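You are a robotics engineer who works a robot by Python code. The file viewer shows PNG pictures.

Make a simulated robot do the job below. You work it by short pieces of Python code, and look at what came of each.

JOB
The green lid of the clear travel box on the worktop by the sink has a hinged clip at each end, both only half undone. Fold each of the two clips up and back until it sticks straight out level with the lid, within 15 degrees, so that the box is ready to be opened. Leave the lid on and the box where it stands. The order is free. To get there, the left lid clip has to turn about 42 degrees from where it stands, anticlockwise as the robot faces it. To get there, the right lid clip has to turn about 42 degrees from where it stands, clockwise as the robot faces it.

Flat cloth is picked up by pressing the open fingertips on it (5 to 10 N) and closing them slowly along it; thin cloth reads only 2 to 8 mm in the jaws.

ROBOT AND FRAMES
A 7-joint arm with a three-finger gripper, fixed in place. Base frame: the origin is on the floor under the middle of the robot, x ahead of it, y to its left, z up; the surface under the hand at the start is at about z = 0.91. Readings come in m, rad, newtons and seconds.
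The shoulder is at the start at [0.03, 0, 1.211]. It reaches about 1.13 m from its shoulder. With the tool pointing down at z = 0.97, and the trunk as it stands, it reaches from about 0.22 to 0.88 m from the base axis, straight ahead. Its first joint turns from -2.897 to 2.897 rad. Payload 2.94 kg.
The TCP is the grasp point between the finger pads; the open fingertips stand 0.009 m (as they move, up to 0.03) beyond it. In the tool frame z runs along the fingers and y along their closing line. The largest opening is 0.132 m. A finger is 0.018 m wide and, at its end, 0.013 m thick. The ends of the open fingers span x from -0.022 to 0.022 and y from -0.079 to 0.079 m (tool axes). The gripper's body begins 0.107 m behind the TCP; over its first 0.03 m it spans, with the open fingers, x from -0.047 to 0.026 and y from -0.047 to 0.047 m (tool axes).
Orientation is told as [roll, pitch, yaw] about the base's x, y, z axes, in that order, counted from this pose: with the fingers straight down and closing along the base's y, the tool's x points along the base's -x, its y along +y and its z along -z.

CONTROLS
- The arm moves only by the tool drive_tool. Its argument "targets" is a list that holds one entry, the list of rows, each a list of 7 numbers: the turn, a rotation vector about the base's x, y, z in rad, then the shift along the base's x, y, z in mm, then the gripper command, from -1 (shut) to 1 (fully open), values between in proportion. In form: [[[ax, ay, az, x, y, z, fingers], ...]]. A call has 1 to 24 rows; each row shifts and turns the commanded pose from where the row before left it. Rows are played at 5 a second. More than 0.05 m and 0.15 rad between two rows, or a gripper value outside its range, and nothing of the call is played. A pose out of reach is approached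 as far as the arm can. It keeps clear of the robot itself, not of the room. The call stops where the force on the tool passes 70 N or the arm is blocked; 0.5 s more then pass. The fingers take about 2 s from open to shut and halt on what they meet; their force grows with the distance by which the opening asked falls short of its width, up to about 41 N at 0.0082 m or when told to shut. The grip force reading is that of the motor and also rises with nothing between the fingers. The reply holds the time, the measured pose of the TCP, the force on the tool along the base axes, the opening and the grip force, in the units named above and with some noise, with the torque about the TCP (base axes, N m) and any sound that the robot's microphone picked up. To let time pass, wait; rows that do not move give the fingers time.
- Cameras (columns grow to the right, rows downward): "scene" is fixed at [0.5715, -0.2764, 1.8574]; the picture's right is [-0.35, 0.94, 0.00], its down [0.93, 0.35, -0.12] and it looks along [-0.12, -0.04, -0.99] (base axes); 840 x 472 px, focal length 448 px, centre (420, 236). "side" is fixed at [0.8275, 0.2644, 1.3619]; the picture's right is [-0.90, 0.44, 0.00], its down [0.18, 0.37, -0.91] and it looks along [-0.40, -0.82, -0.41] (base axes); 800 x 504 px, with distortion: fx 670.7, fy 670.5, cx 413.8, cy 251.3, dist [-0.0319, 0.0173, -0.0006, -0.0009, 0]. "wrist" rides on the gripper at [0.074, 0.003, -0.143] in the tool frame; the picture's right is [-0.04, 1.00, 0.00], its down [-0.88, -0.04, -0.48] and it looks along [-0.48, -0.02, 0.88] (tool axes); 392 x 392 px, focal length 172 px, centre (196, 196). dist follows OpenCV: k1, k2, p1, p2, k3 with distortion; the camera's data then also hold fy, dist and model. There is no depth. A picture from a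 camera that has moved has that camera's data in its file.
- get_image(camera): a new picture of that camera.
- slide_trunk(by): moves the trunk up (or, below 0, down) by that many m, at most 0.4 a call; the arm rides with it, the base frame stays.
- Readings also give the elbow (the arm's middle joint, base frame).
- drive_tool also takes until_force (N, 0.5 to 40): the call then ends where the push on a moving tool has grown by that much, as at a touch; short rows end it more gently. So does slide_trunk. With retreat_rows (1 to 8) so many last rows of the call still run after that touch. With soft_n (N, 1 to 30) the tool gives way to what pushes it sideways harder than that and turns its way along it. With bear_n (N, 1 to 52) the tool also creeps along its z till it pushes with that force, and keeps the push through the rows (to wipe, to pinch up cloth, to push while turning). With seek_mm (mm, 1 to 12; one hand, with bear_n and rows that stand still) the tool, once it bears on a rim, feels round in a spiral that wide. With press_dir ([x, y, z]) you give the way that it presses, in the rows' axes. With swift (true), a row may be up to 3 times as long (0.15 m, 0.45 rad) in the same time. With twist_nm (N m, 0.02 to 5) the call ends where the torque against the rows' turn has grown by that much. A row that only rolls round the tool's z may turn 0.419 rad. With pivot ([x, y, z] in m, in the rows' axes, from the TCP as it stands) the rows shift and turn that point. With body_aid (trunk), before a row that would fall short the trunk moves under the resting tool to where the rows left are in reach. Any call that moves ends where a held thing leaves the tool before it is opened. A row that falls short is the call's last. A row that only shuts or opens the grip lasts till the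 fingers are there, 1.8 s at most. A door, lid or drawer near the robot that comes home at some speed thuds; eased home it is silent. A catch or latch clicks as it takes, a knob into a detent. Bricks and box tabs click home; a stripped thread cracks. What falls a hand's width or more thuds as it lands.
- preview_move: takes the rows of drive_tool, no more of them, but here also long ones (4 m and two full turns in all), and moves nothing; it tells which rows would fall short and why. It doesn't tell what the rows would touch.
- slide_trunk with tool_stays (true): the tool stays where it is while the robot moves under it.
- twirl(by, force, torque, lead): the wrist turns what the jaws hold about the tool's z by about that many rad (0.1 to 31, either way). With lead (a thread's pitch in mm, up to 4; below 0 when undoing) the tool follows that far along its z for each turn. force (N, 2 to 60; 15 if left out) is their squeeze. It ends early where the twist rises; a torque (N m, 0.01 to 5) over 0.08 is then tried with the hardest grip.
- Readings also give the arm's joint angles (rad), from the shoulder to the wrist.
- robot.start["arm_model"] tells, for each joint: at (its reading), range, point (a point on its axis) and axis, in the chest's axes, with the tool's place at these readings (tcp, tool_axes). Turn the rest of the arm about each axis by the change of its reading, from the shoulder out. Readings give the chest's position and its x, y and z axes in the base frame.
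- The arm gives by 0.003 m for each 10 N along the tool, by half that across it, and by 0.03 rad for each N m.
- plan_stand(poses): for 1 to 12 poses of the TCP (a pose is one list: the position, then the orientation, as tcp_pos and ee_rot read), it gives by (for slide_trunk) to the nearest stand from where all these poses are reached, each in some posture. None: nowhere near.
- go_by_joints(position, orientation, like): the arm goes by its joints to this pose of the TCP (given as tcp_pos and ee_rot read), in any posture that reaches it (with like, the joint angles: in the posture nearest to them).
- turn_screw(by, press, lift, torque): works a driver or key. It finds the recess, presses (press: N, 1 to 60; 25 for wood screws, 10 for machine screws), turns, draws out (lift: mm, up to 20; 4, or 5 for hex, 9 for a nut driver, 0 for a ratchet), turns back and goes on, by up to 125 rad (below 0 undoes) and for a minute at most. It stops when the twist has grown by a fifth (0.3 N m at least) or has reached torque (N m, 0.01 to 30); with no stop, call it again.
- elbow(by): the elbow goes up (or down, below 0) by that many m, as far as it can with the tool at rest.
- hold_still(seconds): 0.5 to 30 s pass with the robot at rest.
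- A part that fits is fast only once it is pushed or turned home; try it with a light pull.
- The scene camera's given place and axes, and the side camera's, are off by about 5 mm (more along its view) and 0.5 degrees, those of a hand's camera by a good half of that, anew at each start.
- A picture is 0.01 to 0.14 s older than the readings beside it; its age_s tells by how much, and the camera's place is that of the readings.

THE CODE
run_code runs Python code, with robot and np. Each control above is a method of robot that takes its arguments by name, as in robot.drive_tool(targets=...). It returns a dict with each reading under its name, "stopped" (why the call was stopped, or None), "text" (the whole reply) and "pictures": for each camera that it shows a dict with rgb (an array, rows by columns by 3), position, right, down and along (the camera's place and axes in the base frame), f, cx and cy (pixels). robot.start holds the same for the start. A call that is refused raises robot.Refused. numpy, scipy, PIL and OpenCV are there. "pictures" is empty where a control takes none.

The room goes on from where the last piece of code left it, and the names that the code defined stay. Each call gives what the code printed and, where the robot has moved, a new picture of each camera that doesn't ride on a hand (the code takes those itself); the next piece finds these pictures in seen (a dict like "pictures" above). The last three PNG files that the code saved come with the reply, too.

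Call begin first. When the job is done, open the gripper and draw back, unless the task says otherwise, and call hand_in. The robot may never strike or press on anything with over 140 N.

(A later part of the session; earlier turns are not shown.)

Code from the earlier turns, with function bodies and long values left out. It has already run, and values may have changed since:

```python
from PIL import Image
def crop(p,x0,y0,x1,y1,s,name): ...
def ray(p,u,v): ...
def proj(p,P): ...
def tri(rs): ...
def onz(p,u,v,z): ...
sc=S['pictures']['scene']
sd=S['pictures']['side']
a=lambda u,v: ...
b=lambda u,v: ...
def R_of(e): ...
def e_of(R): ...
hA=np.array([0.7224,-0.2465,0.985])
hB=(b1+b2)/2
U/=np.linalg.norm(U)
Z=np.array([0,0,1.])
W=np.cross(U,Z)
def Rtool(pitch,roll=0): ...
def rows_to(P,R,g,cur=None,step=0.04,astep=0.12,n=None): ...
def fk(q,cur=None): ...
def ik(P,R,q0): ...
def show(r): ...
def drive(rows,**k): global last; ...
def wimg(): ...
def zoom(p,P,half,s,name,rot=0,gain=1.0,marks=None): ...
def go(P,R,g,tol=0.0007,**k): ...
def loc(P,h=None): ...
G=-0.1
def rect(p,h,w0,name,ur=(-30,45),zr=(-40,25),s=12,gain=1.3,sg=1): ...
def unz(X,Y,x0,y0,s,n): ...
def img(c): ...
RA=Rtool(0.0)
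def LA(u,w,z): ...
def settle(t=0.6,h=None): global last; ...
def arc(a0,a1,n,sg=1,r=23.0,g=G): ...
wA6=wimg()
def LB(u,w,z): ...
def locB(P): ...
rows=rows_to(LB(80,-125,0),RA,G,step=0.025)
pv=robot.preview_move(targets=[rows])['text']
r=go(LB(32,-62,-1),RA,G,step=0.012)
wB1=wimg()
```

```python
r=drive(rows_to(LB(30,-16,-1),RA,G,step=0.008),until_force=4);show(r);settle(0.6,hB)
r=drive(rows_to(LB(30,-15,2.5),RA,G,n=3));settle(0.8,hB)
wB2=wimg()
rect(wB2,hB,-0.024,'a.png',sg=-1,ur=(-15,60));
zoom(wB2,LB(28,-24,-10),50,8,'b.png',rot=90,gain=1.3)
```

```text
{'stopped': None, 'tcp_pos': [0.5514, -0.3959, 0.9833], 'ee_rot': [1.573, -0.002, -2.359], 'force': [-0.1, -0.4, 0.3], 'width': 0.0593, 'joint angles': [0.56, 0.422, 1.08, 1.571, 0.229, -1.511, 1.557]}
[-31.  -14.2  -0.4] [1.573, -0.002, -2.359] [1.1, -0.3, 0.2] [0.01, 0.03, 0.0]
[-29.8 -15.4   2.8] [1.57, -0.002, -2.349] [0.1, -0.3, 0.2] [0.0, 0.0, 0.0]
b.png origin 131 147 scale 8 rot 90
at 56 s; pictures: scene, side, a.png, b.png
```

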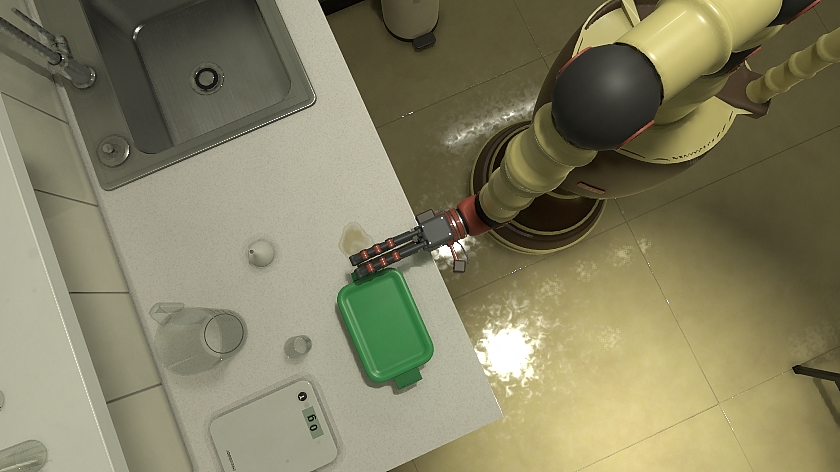

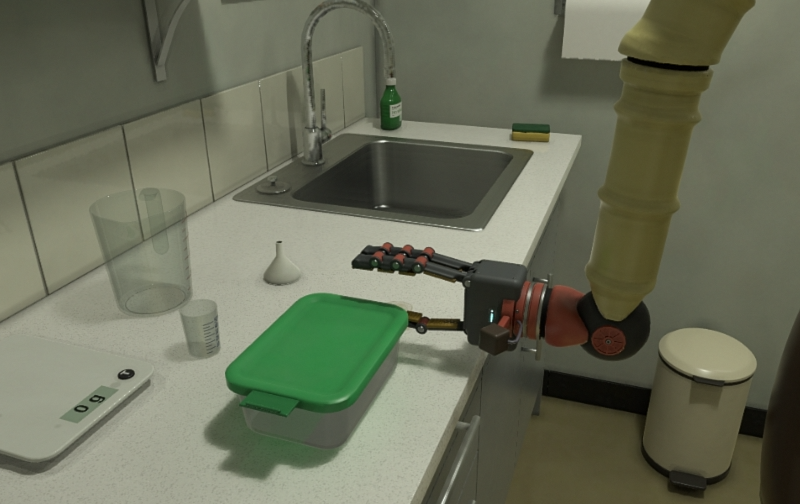

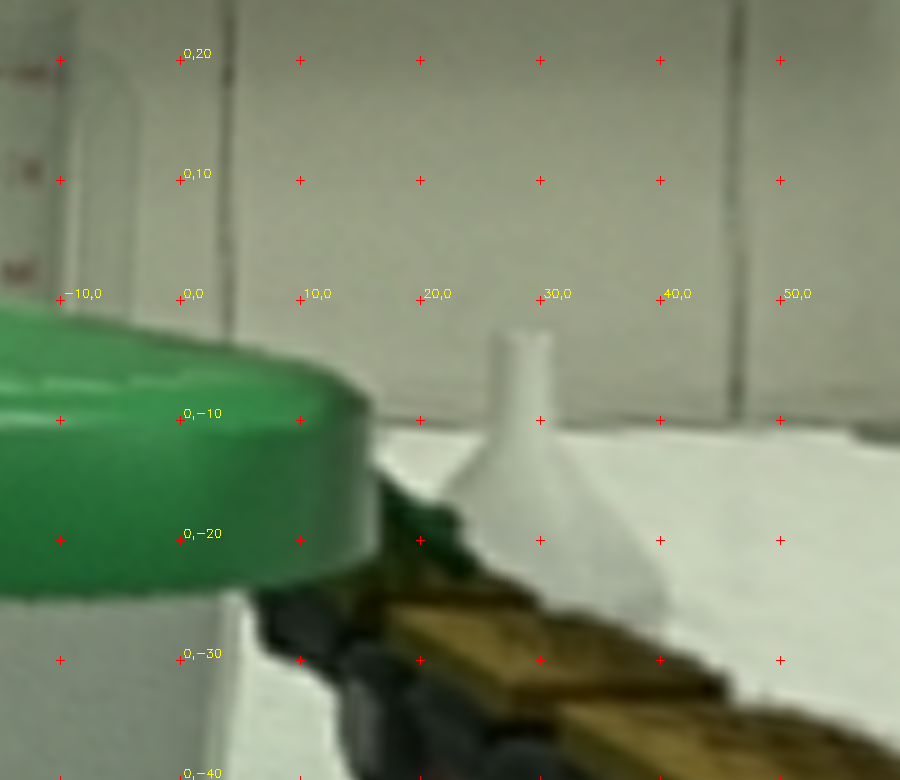

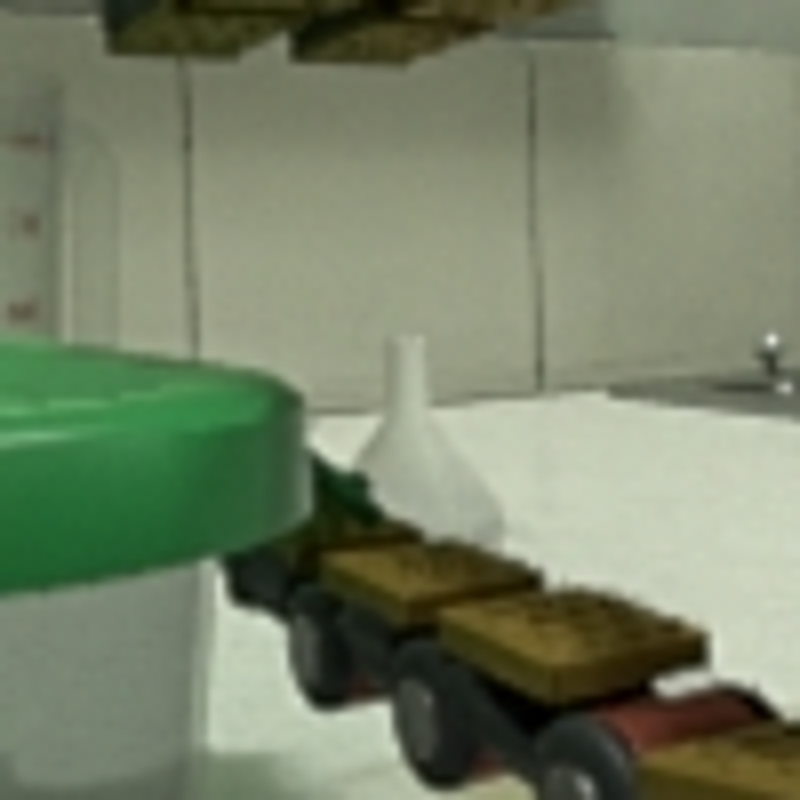

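```python
r=drive([[0,0,0,*map(float,U*0.6+Z*0.7),G]]*2+arc(-46,-26,10,sg=-1));print(r['stopped'],r['force']);settle(1.0,hB)
wB3=wimg()
rect(wB3,hB,-0.024,'a.png',sg=-1,ur=(-15,60));
zoom(wB3,LB(28,-24,-10),50,8,'b.png',rot=90,gain=1.3)
```

```text
None [-0.2, 0.8, 0.2]
[-34.4 -17.1   9.8] [1.57, -0.002, -2.349] [-0.3, 0.0, -0.9] [0.01, 0.0, 0.0]
b.png origin 122 141 scale 8 rot 90
at 59 s; pictures: scene, side, a.png, b.png
```

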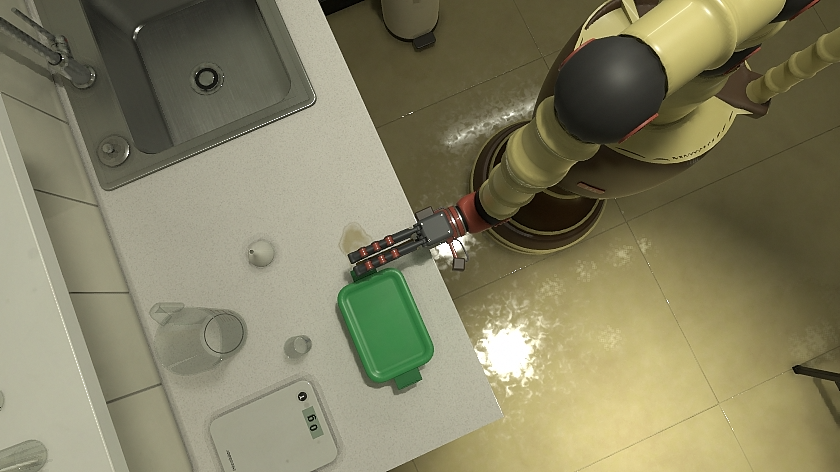

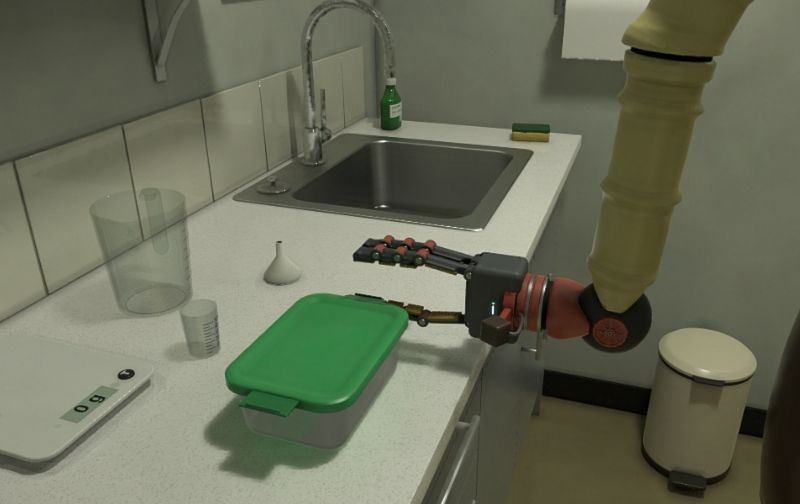

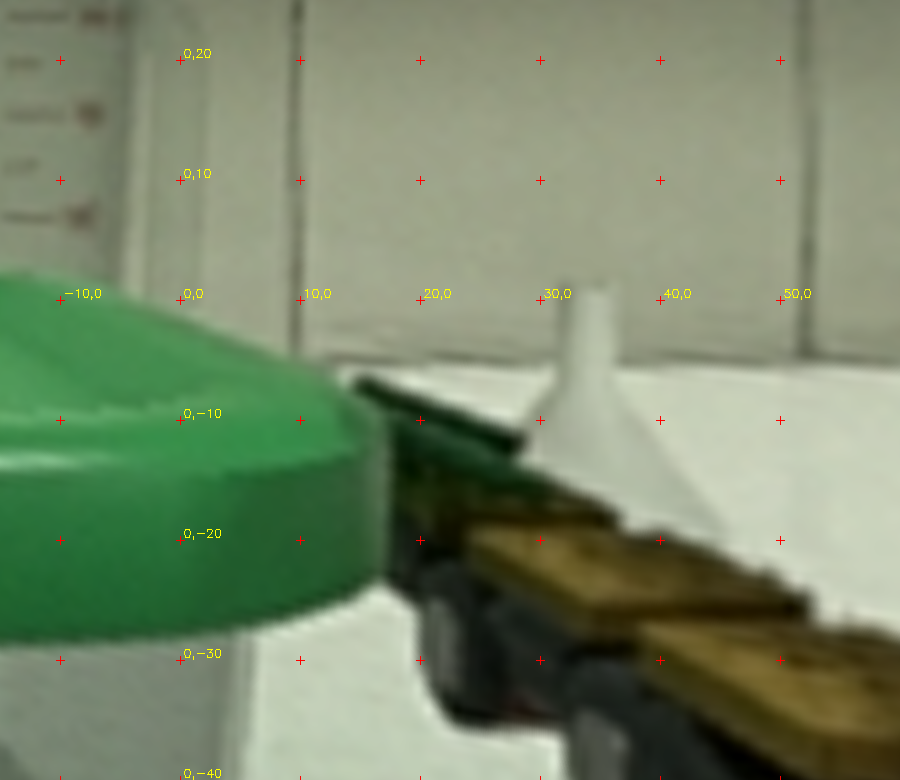

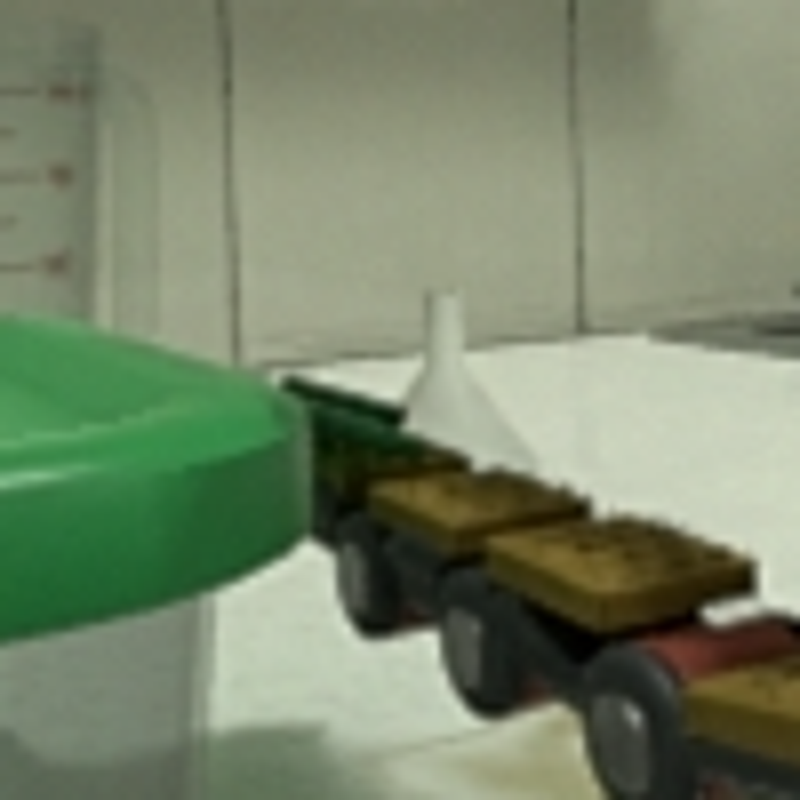

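```python
r=drive(arc(-26,-4.5,12,sg=-1));print(r['stopped'],r['force']);settle(1.0,hB)
wB4=wimg()
rect(wB4,hB,-0.024,'a.png',sg=-1,ur=(-15,60));
zoom(wB4,LB(28,-24,-10),50,8,'b.png',rot=90,gain=1.3)
zoom(img('side'),LB(10,0,0),60,7,'c.png',gain=1.3)
```

```text
None [-0.7, 0.1, -0.6]
[-35.6 -14.5  18.9] [1.57, -0.002, -2.349] [0.8, -0.1, 0.1] [0.0, -0.04, 0.04]
b.png origin 112 142 scale 8 rot 90
c.png origin 304 236 scale 7 rot 0
at 63 s; pictures: scene, side, a.png, b.png, c.png
```

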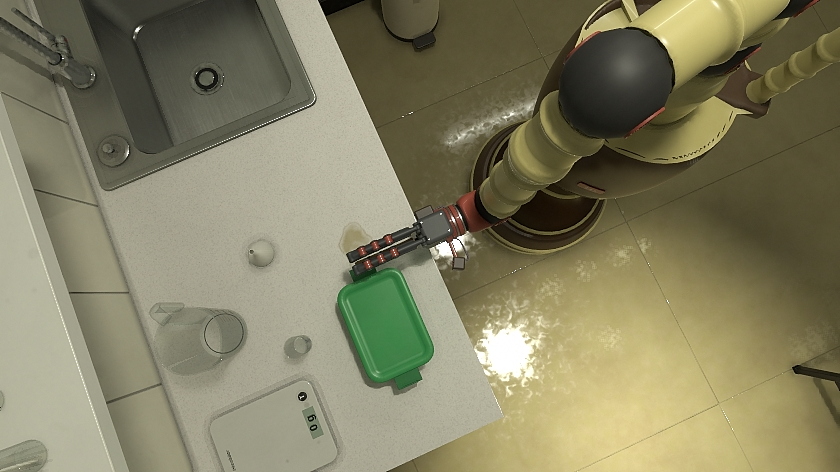

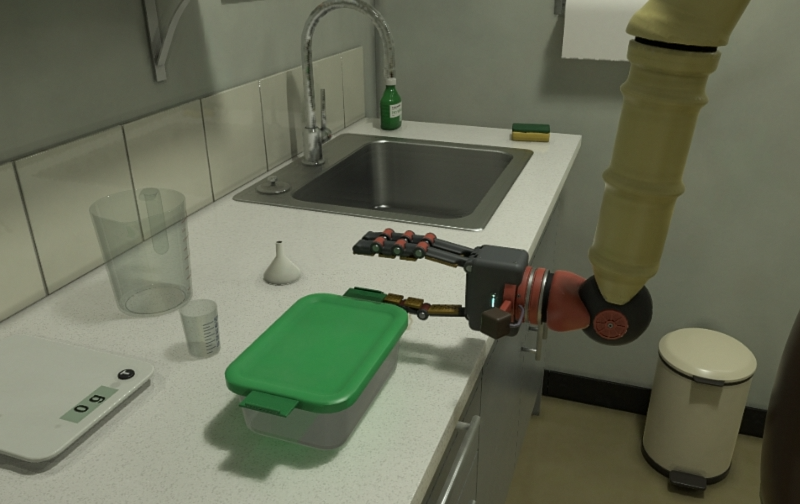

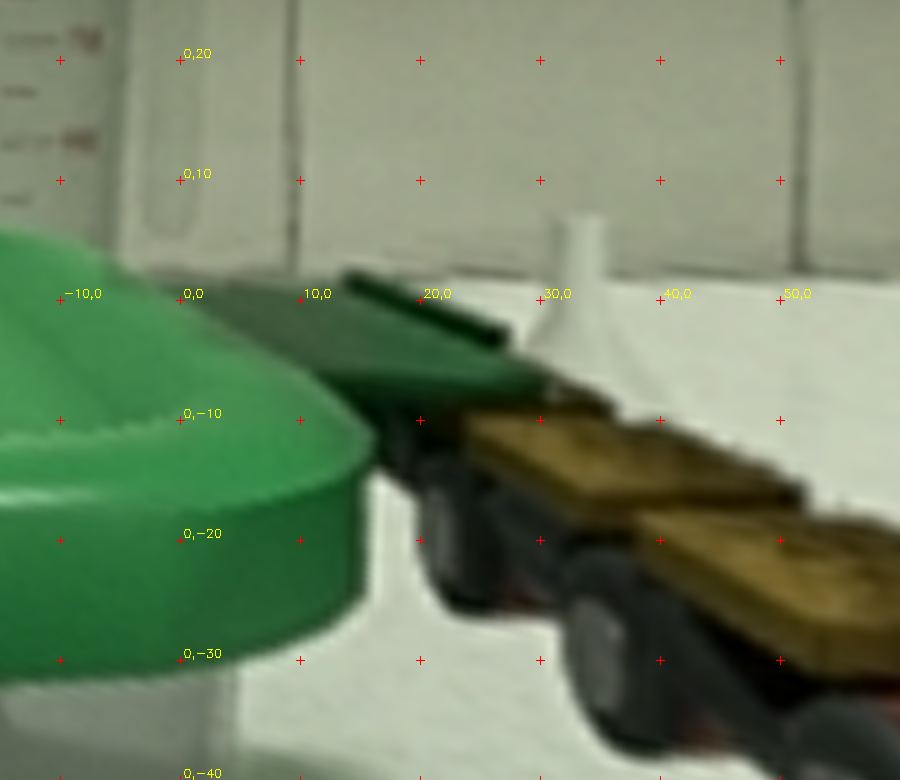

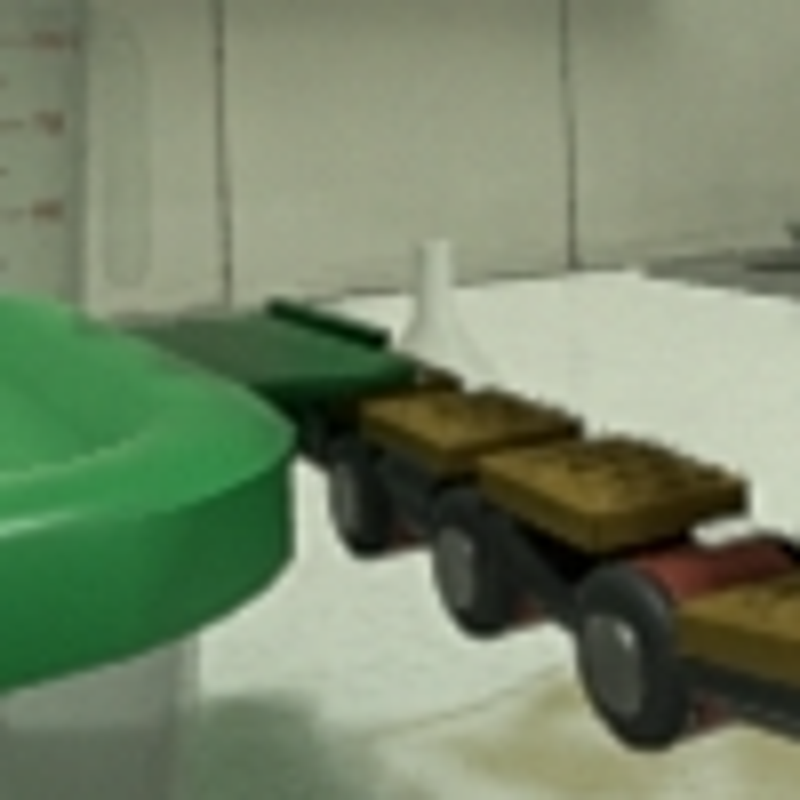

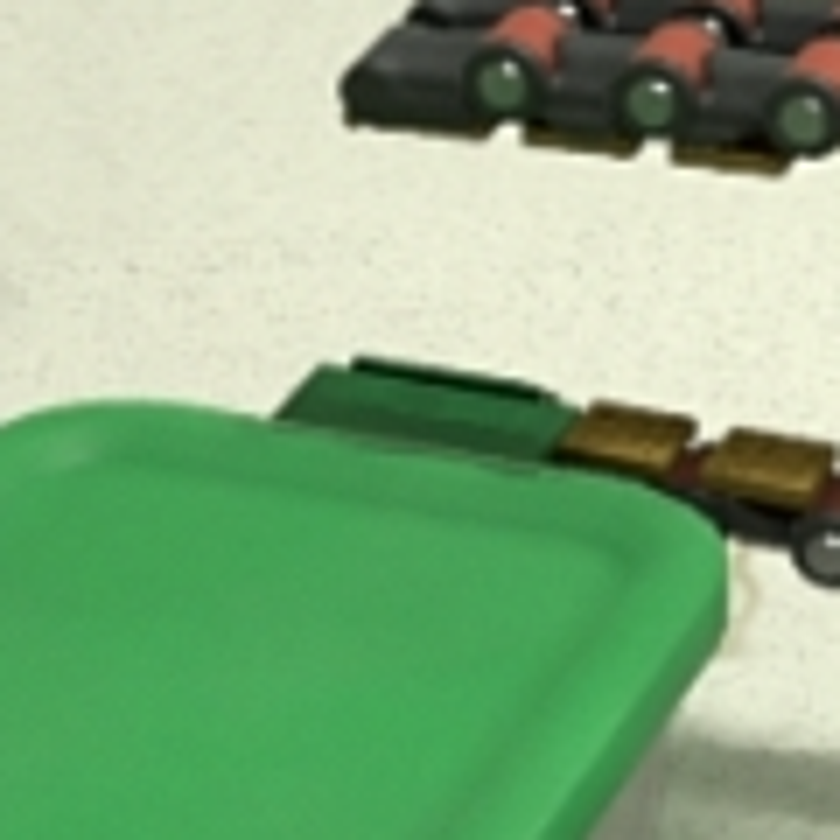

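```python
r=drive(rows_to(LB(41,-14.5,5),RA,G,n=8));show(r)
r=go(LB(43,-125,3),RA,G,step=0.012);show(r)
r=go(LB(90,-125,-9),RA,G,step=0.02);settle(3.0,hB)
wB5=wimg();print(locB(wB5['position']))
rect(wB5,hB,-0.024,'a.png',sg=-1,ur=(-15,60));
Image.fromarray(wB5['rgb']).resize((784,784),Image.BICUBIC).rotate(90).save('b.png')
```

```text
{'stopped': None, 'tcp_pos': [0.5437, -0.4052, 0.9908], 'ee_rot': [1.569, -0.001, -2.358], 'force': [-0.5, 0.8, 0.0], 'width': 0.0593, 'joint angles': [0.588, 0.4, 1.082, 1.588, 0.199, -1.503, 1.557]}
{'stopped': None, 'tcp_pos': [0.4644, -0.3295, 0.9869], 'ee_rot': [1.575, -0.006, -2.359], 'force': [-0.2, 0.0, 0.3], 'width': 0.0593, 'joint angles': [0.518, 0.297, 1.215, 1.759, 0.271, -1.702, 1.602]}
[ -89.9 -124.4   -7.8] [1.565, 0.005, -2.358] [0.6, 0.2, 0.7] [0.02, 0.01, -0.04]
[  16.6 -266.8   -3.2]
at 72 s; pictures: scene, side, a.png, b.png
```

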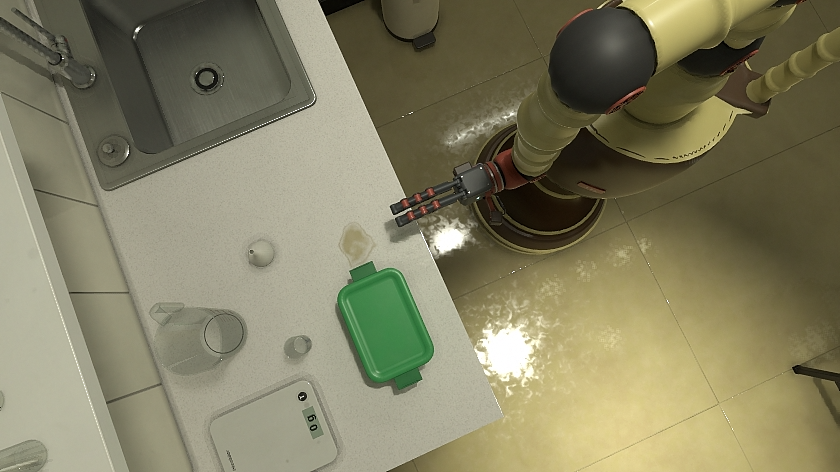

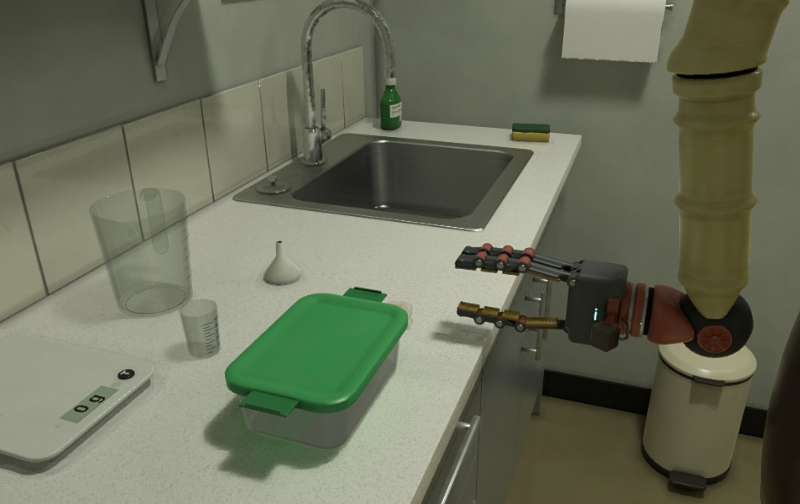

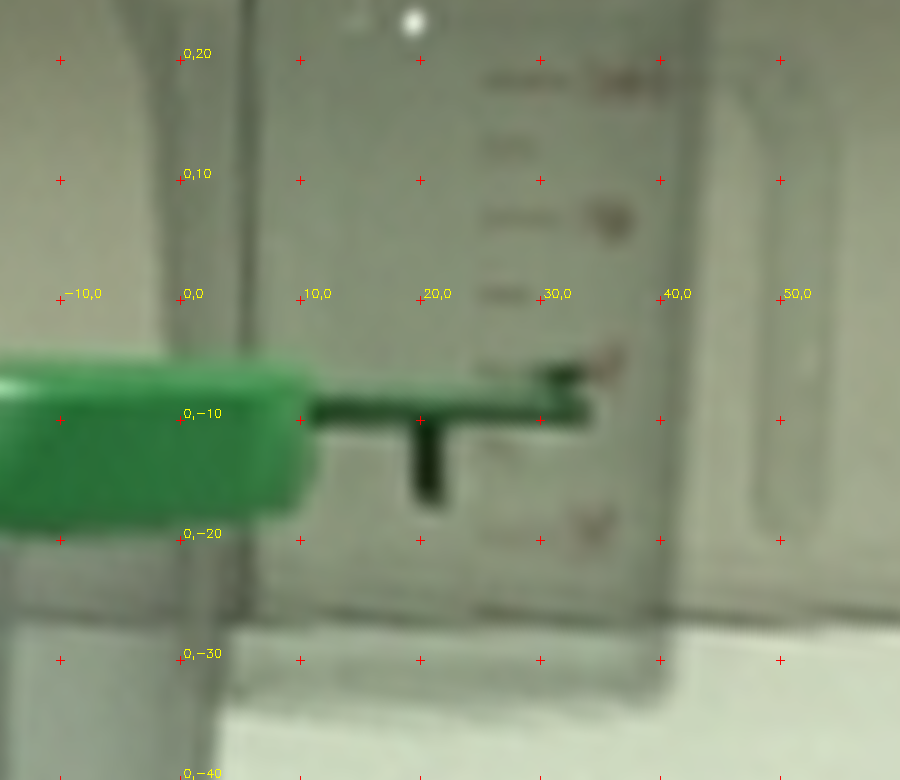

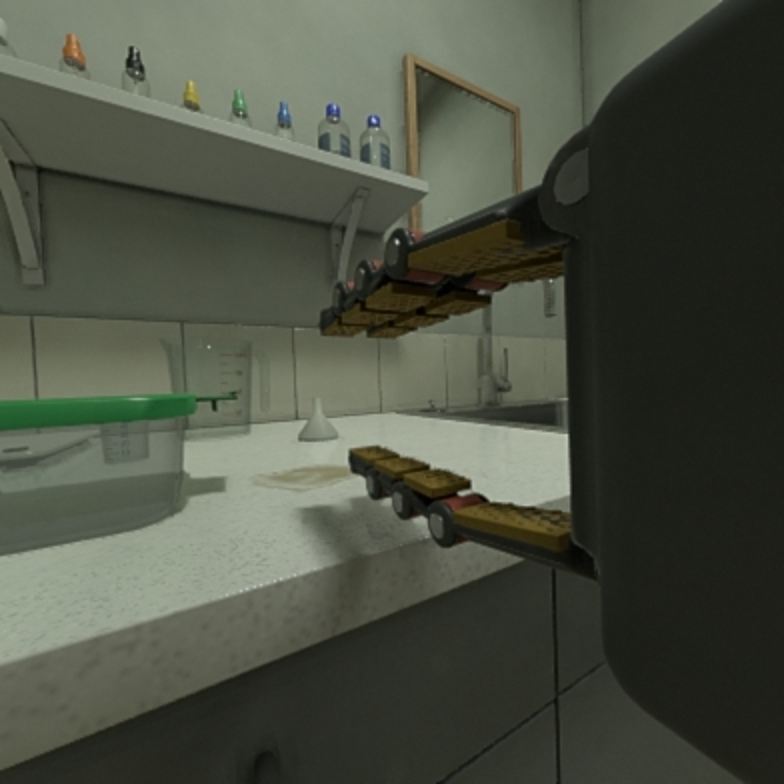

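```python
rows=rows_to(LB(30,-135,170),RA,G,step=0.025)
pv=robot.preview_move(targets=[rows])['text'];print(pv)
if 'every row' in pv:
    r=drive(rows);r=drive([[0,0,0,0,0,0,1]]*3);show(r)
    settle(10.0,hB)
s1=img('side');c1=img('scene')
def pair(p0,p1,box,s,name):
    x0,y0,x1,y1=box
    Image.fromarray(np.hstack([p0['rgb'][y0:y1,x0:x1],p1['rgb'][y0:y1,x0:x1]])).resize((2*(x1-x0)*s,(y1-y0)*s),Image.BICUBIC).save(name)
pair(sd,s1,(210,275,430,465),3,'a.png');pair(sc,c1,(320,245,450,405),5,'b.png')
zoom(s1,hA+U*0.015,70,6,'c.png',gain=1.3)
```

```text
every row is in reach
{'stopped': None, 'tcp_pos': [0.468, -0.3117, 1.1561], 'ee_rot': [1.573, -0.003, -2.357], 'force': [-1.0, 0.4, 0.6], 'width': 0.1321, 'joint angles': [0.459, -0.133, 0.976, 2.133, 0.332, -1.419, 1.515]}
[ -29.  -133.5  171.1] [1.573, -0.003, -2.357] [-0.1, -0.3, -0.2] [0.0, -0.01, 0.01]
c.png origin 197 336 scale 6 rot 0
at 87 s; pictures: scene, side, a.png, b.png, c.png
```

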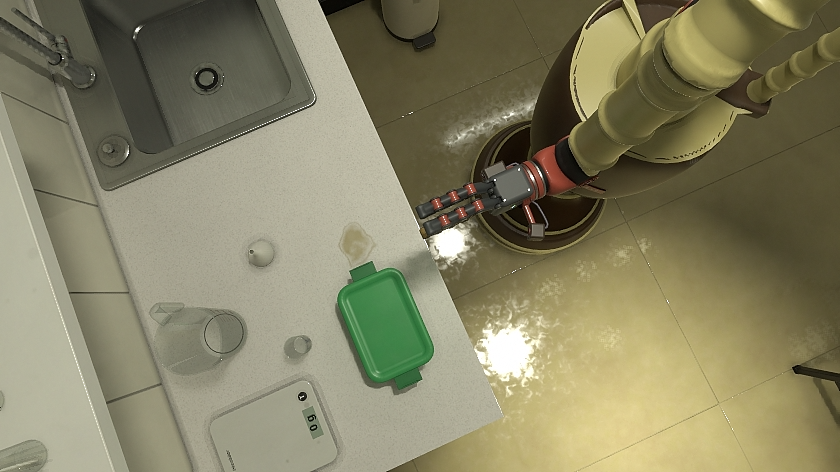

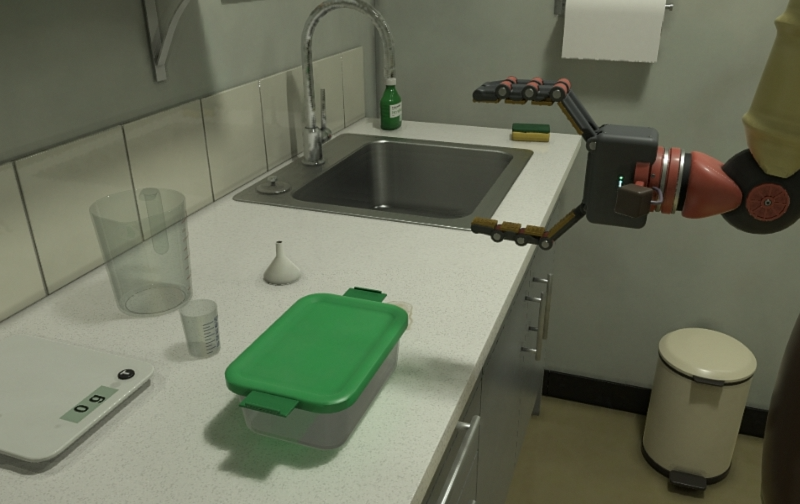

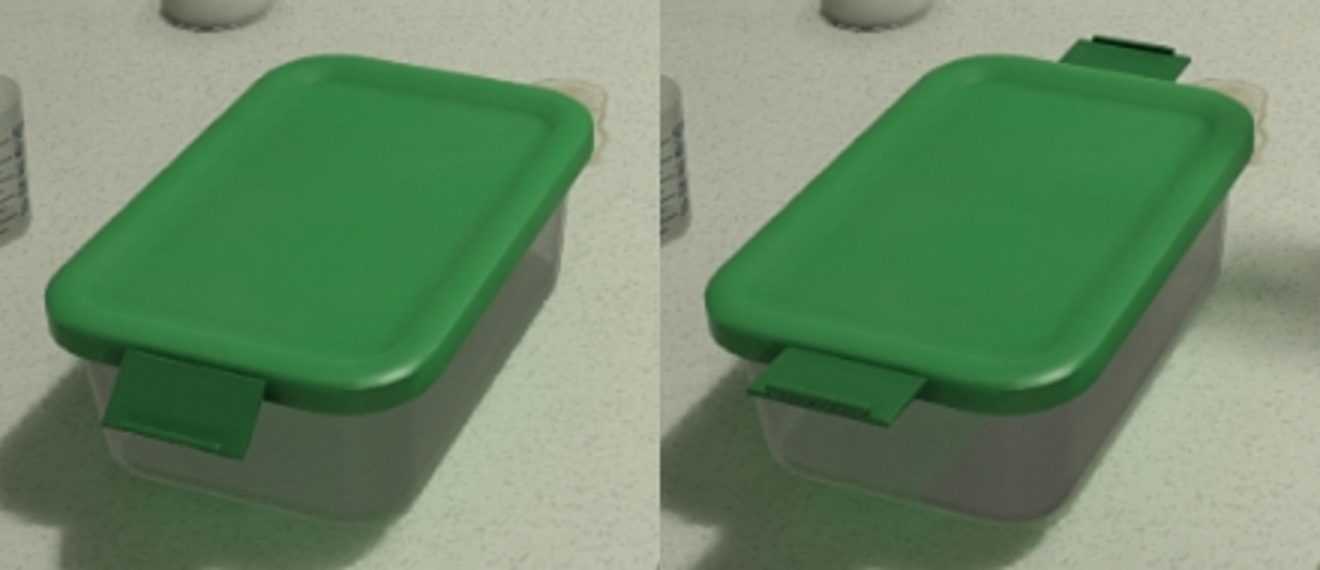

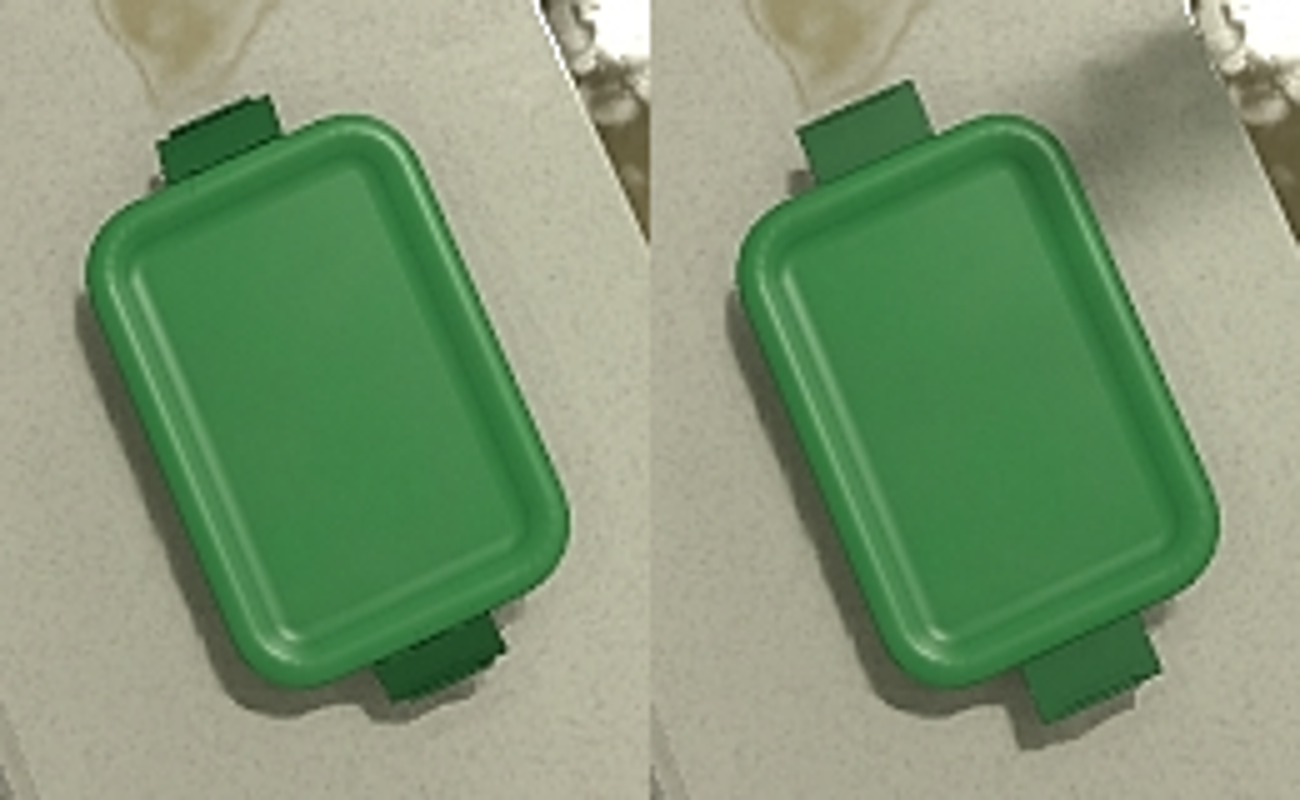

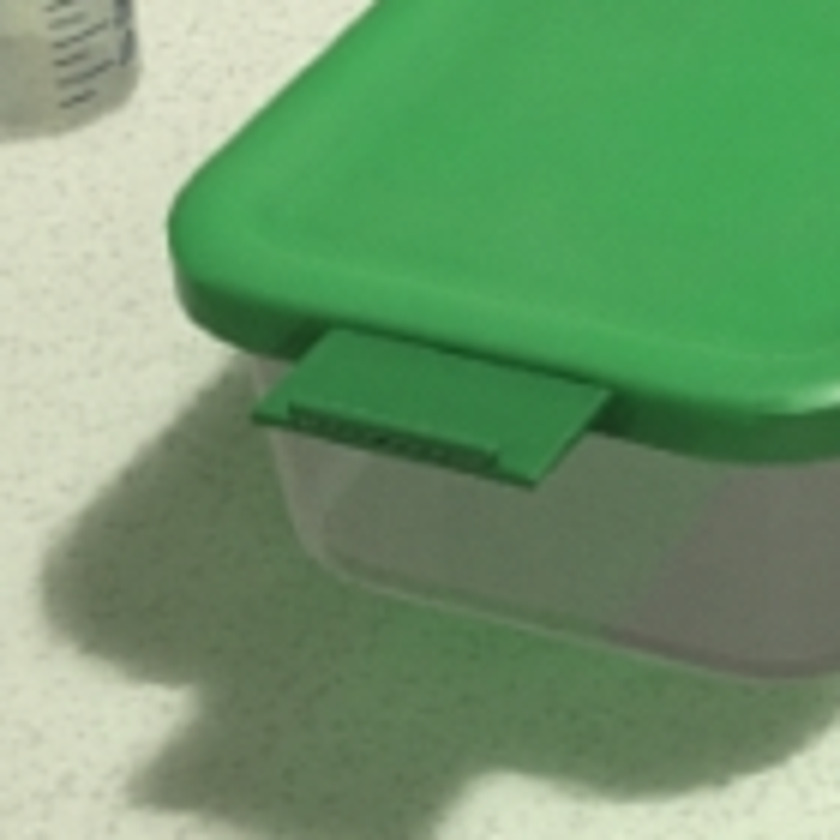

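Request:
hand_in()

```text
Handed in.
```

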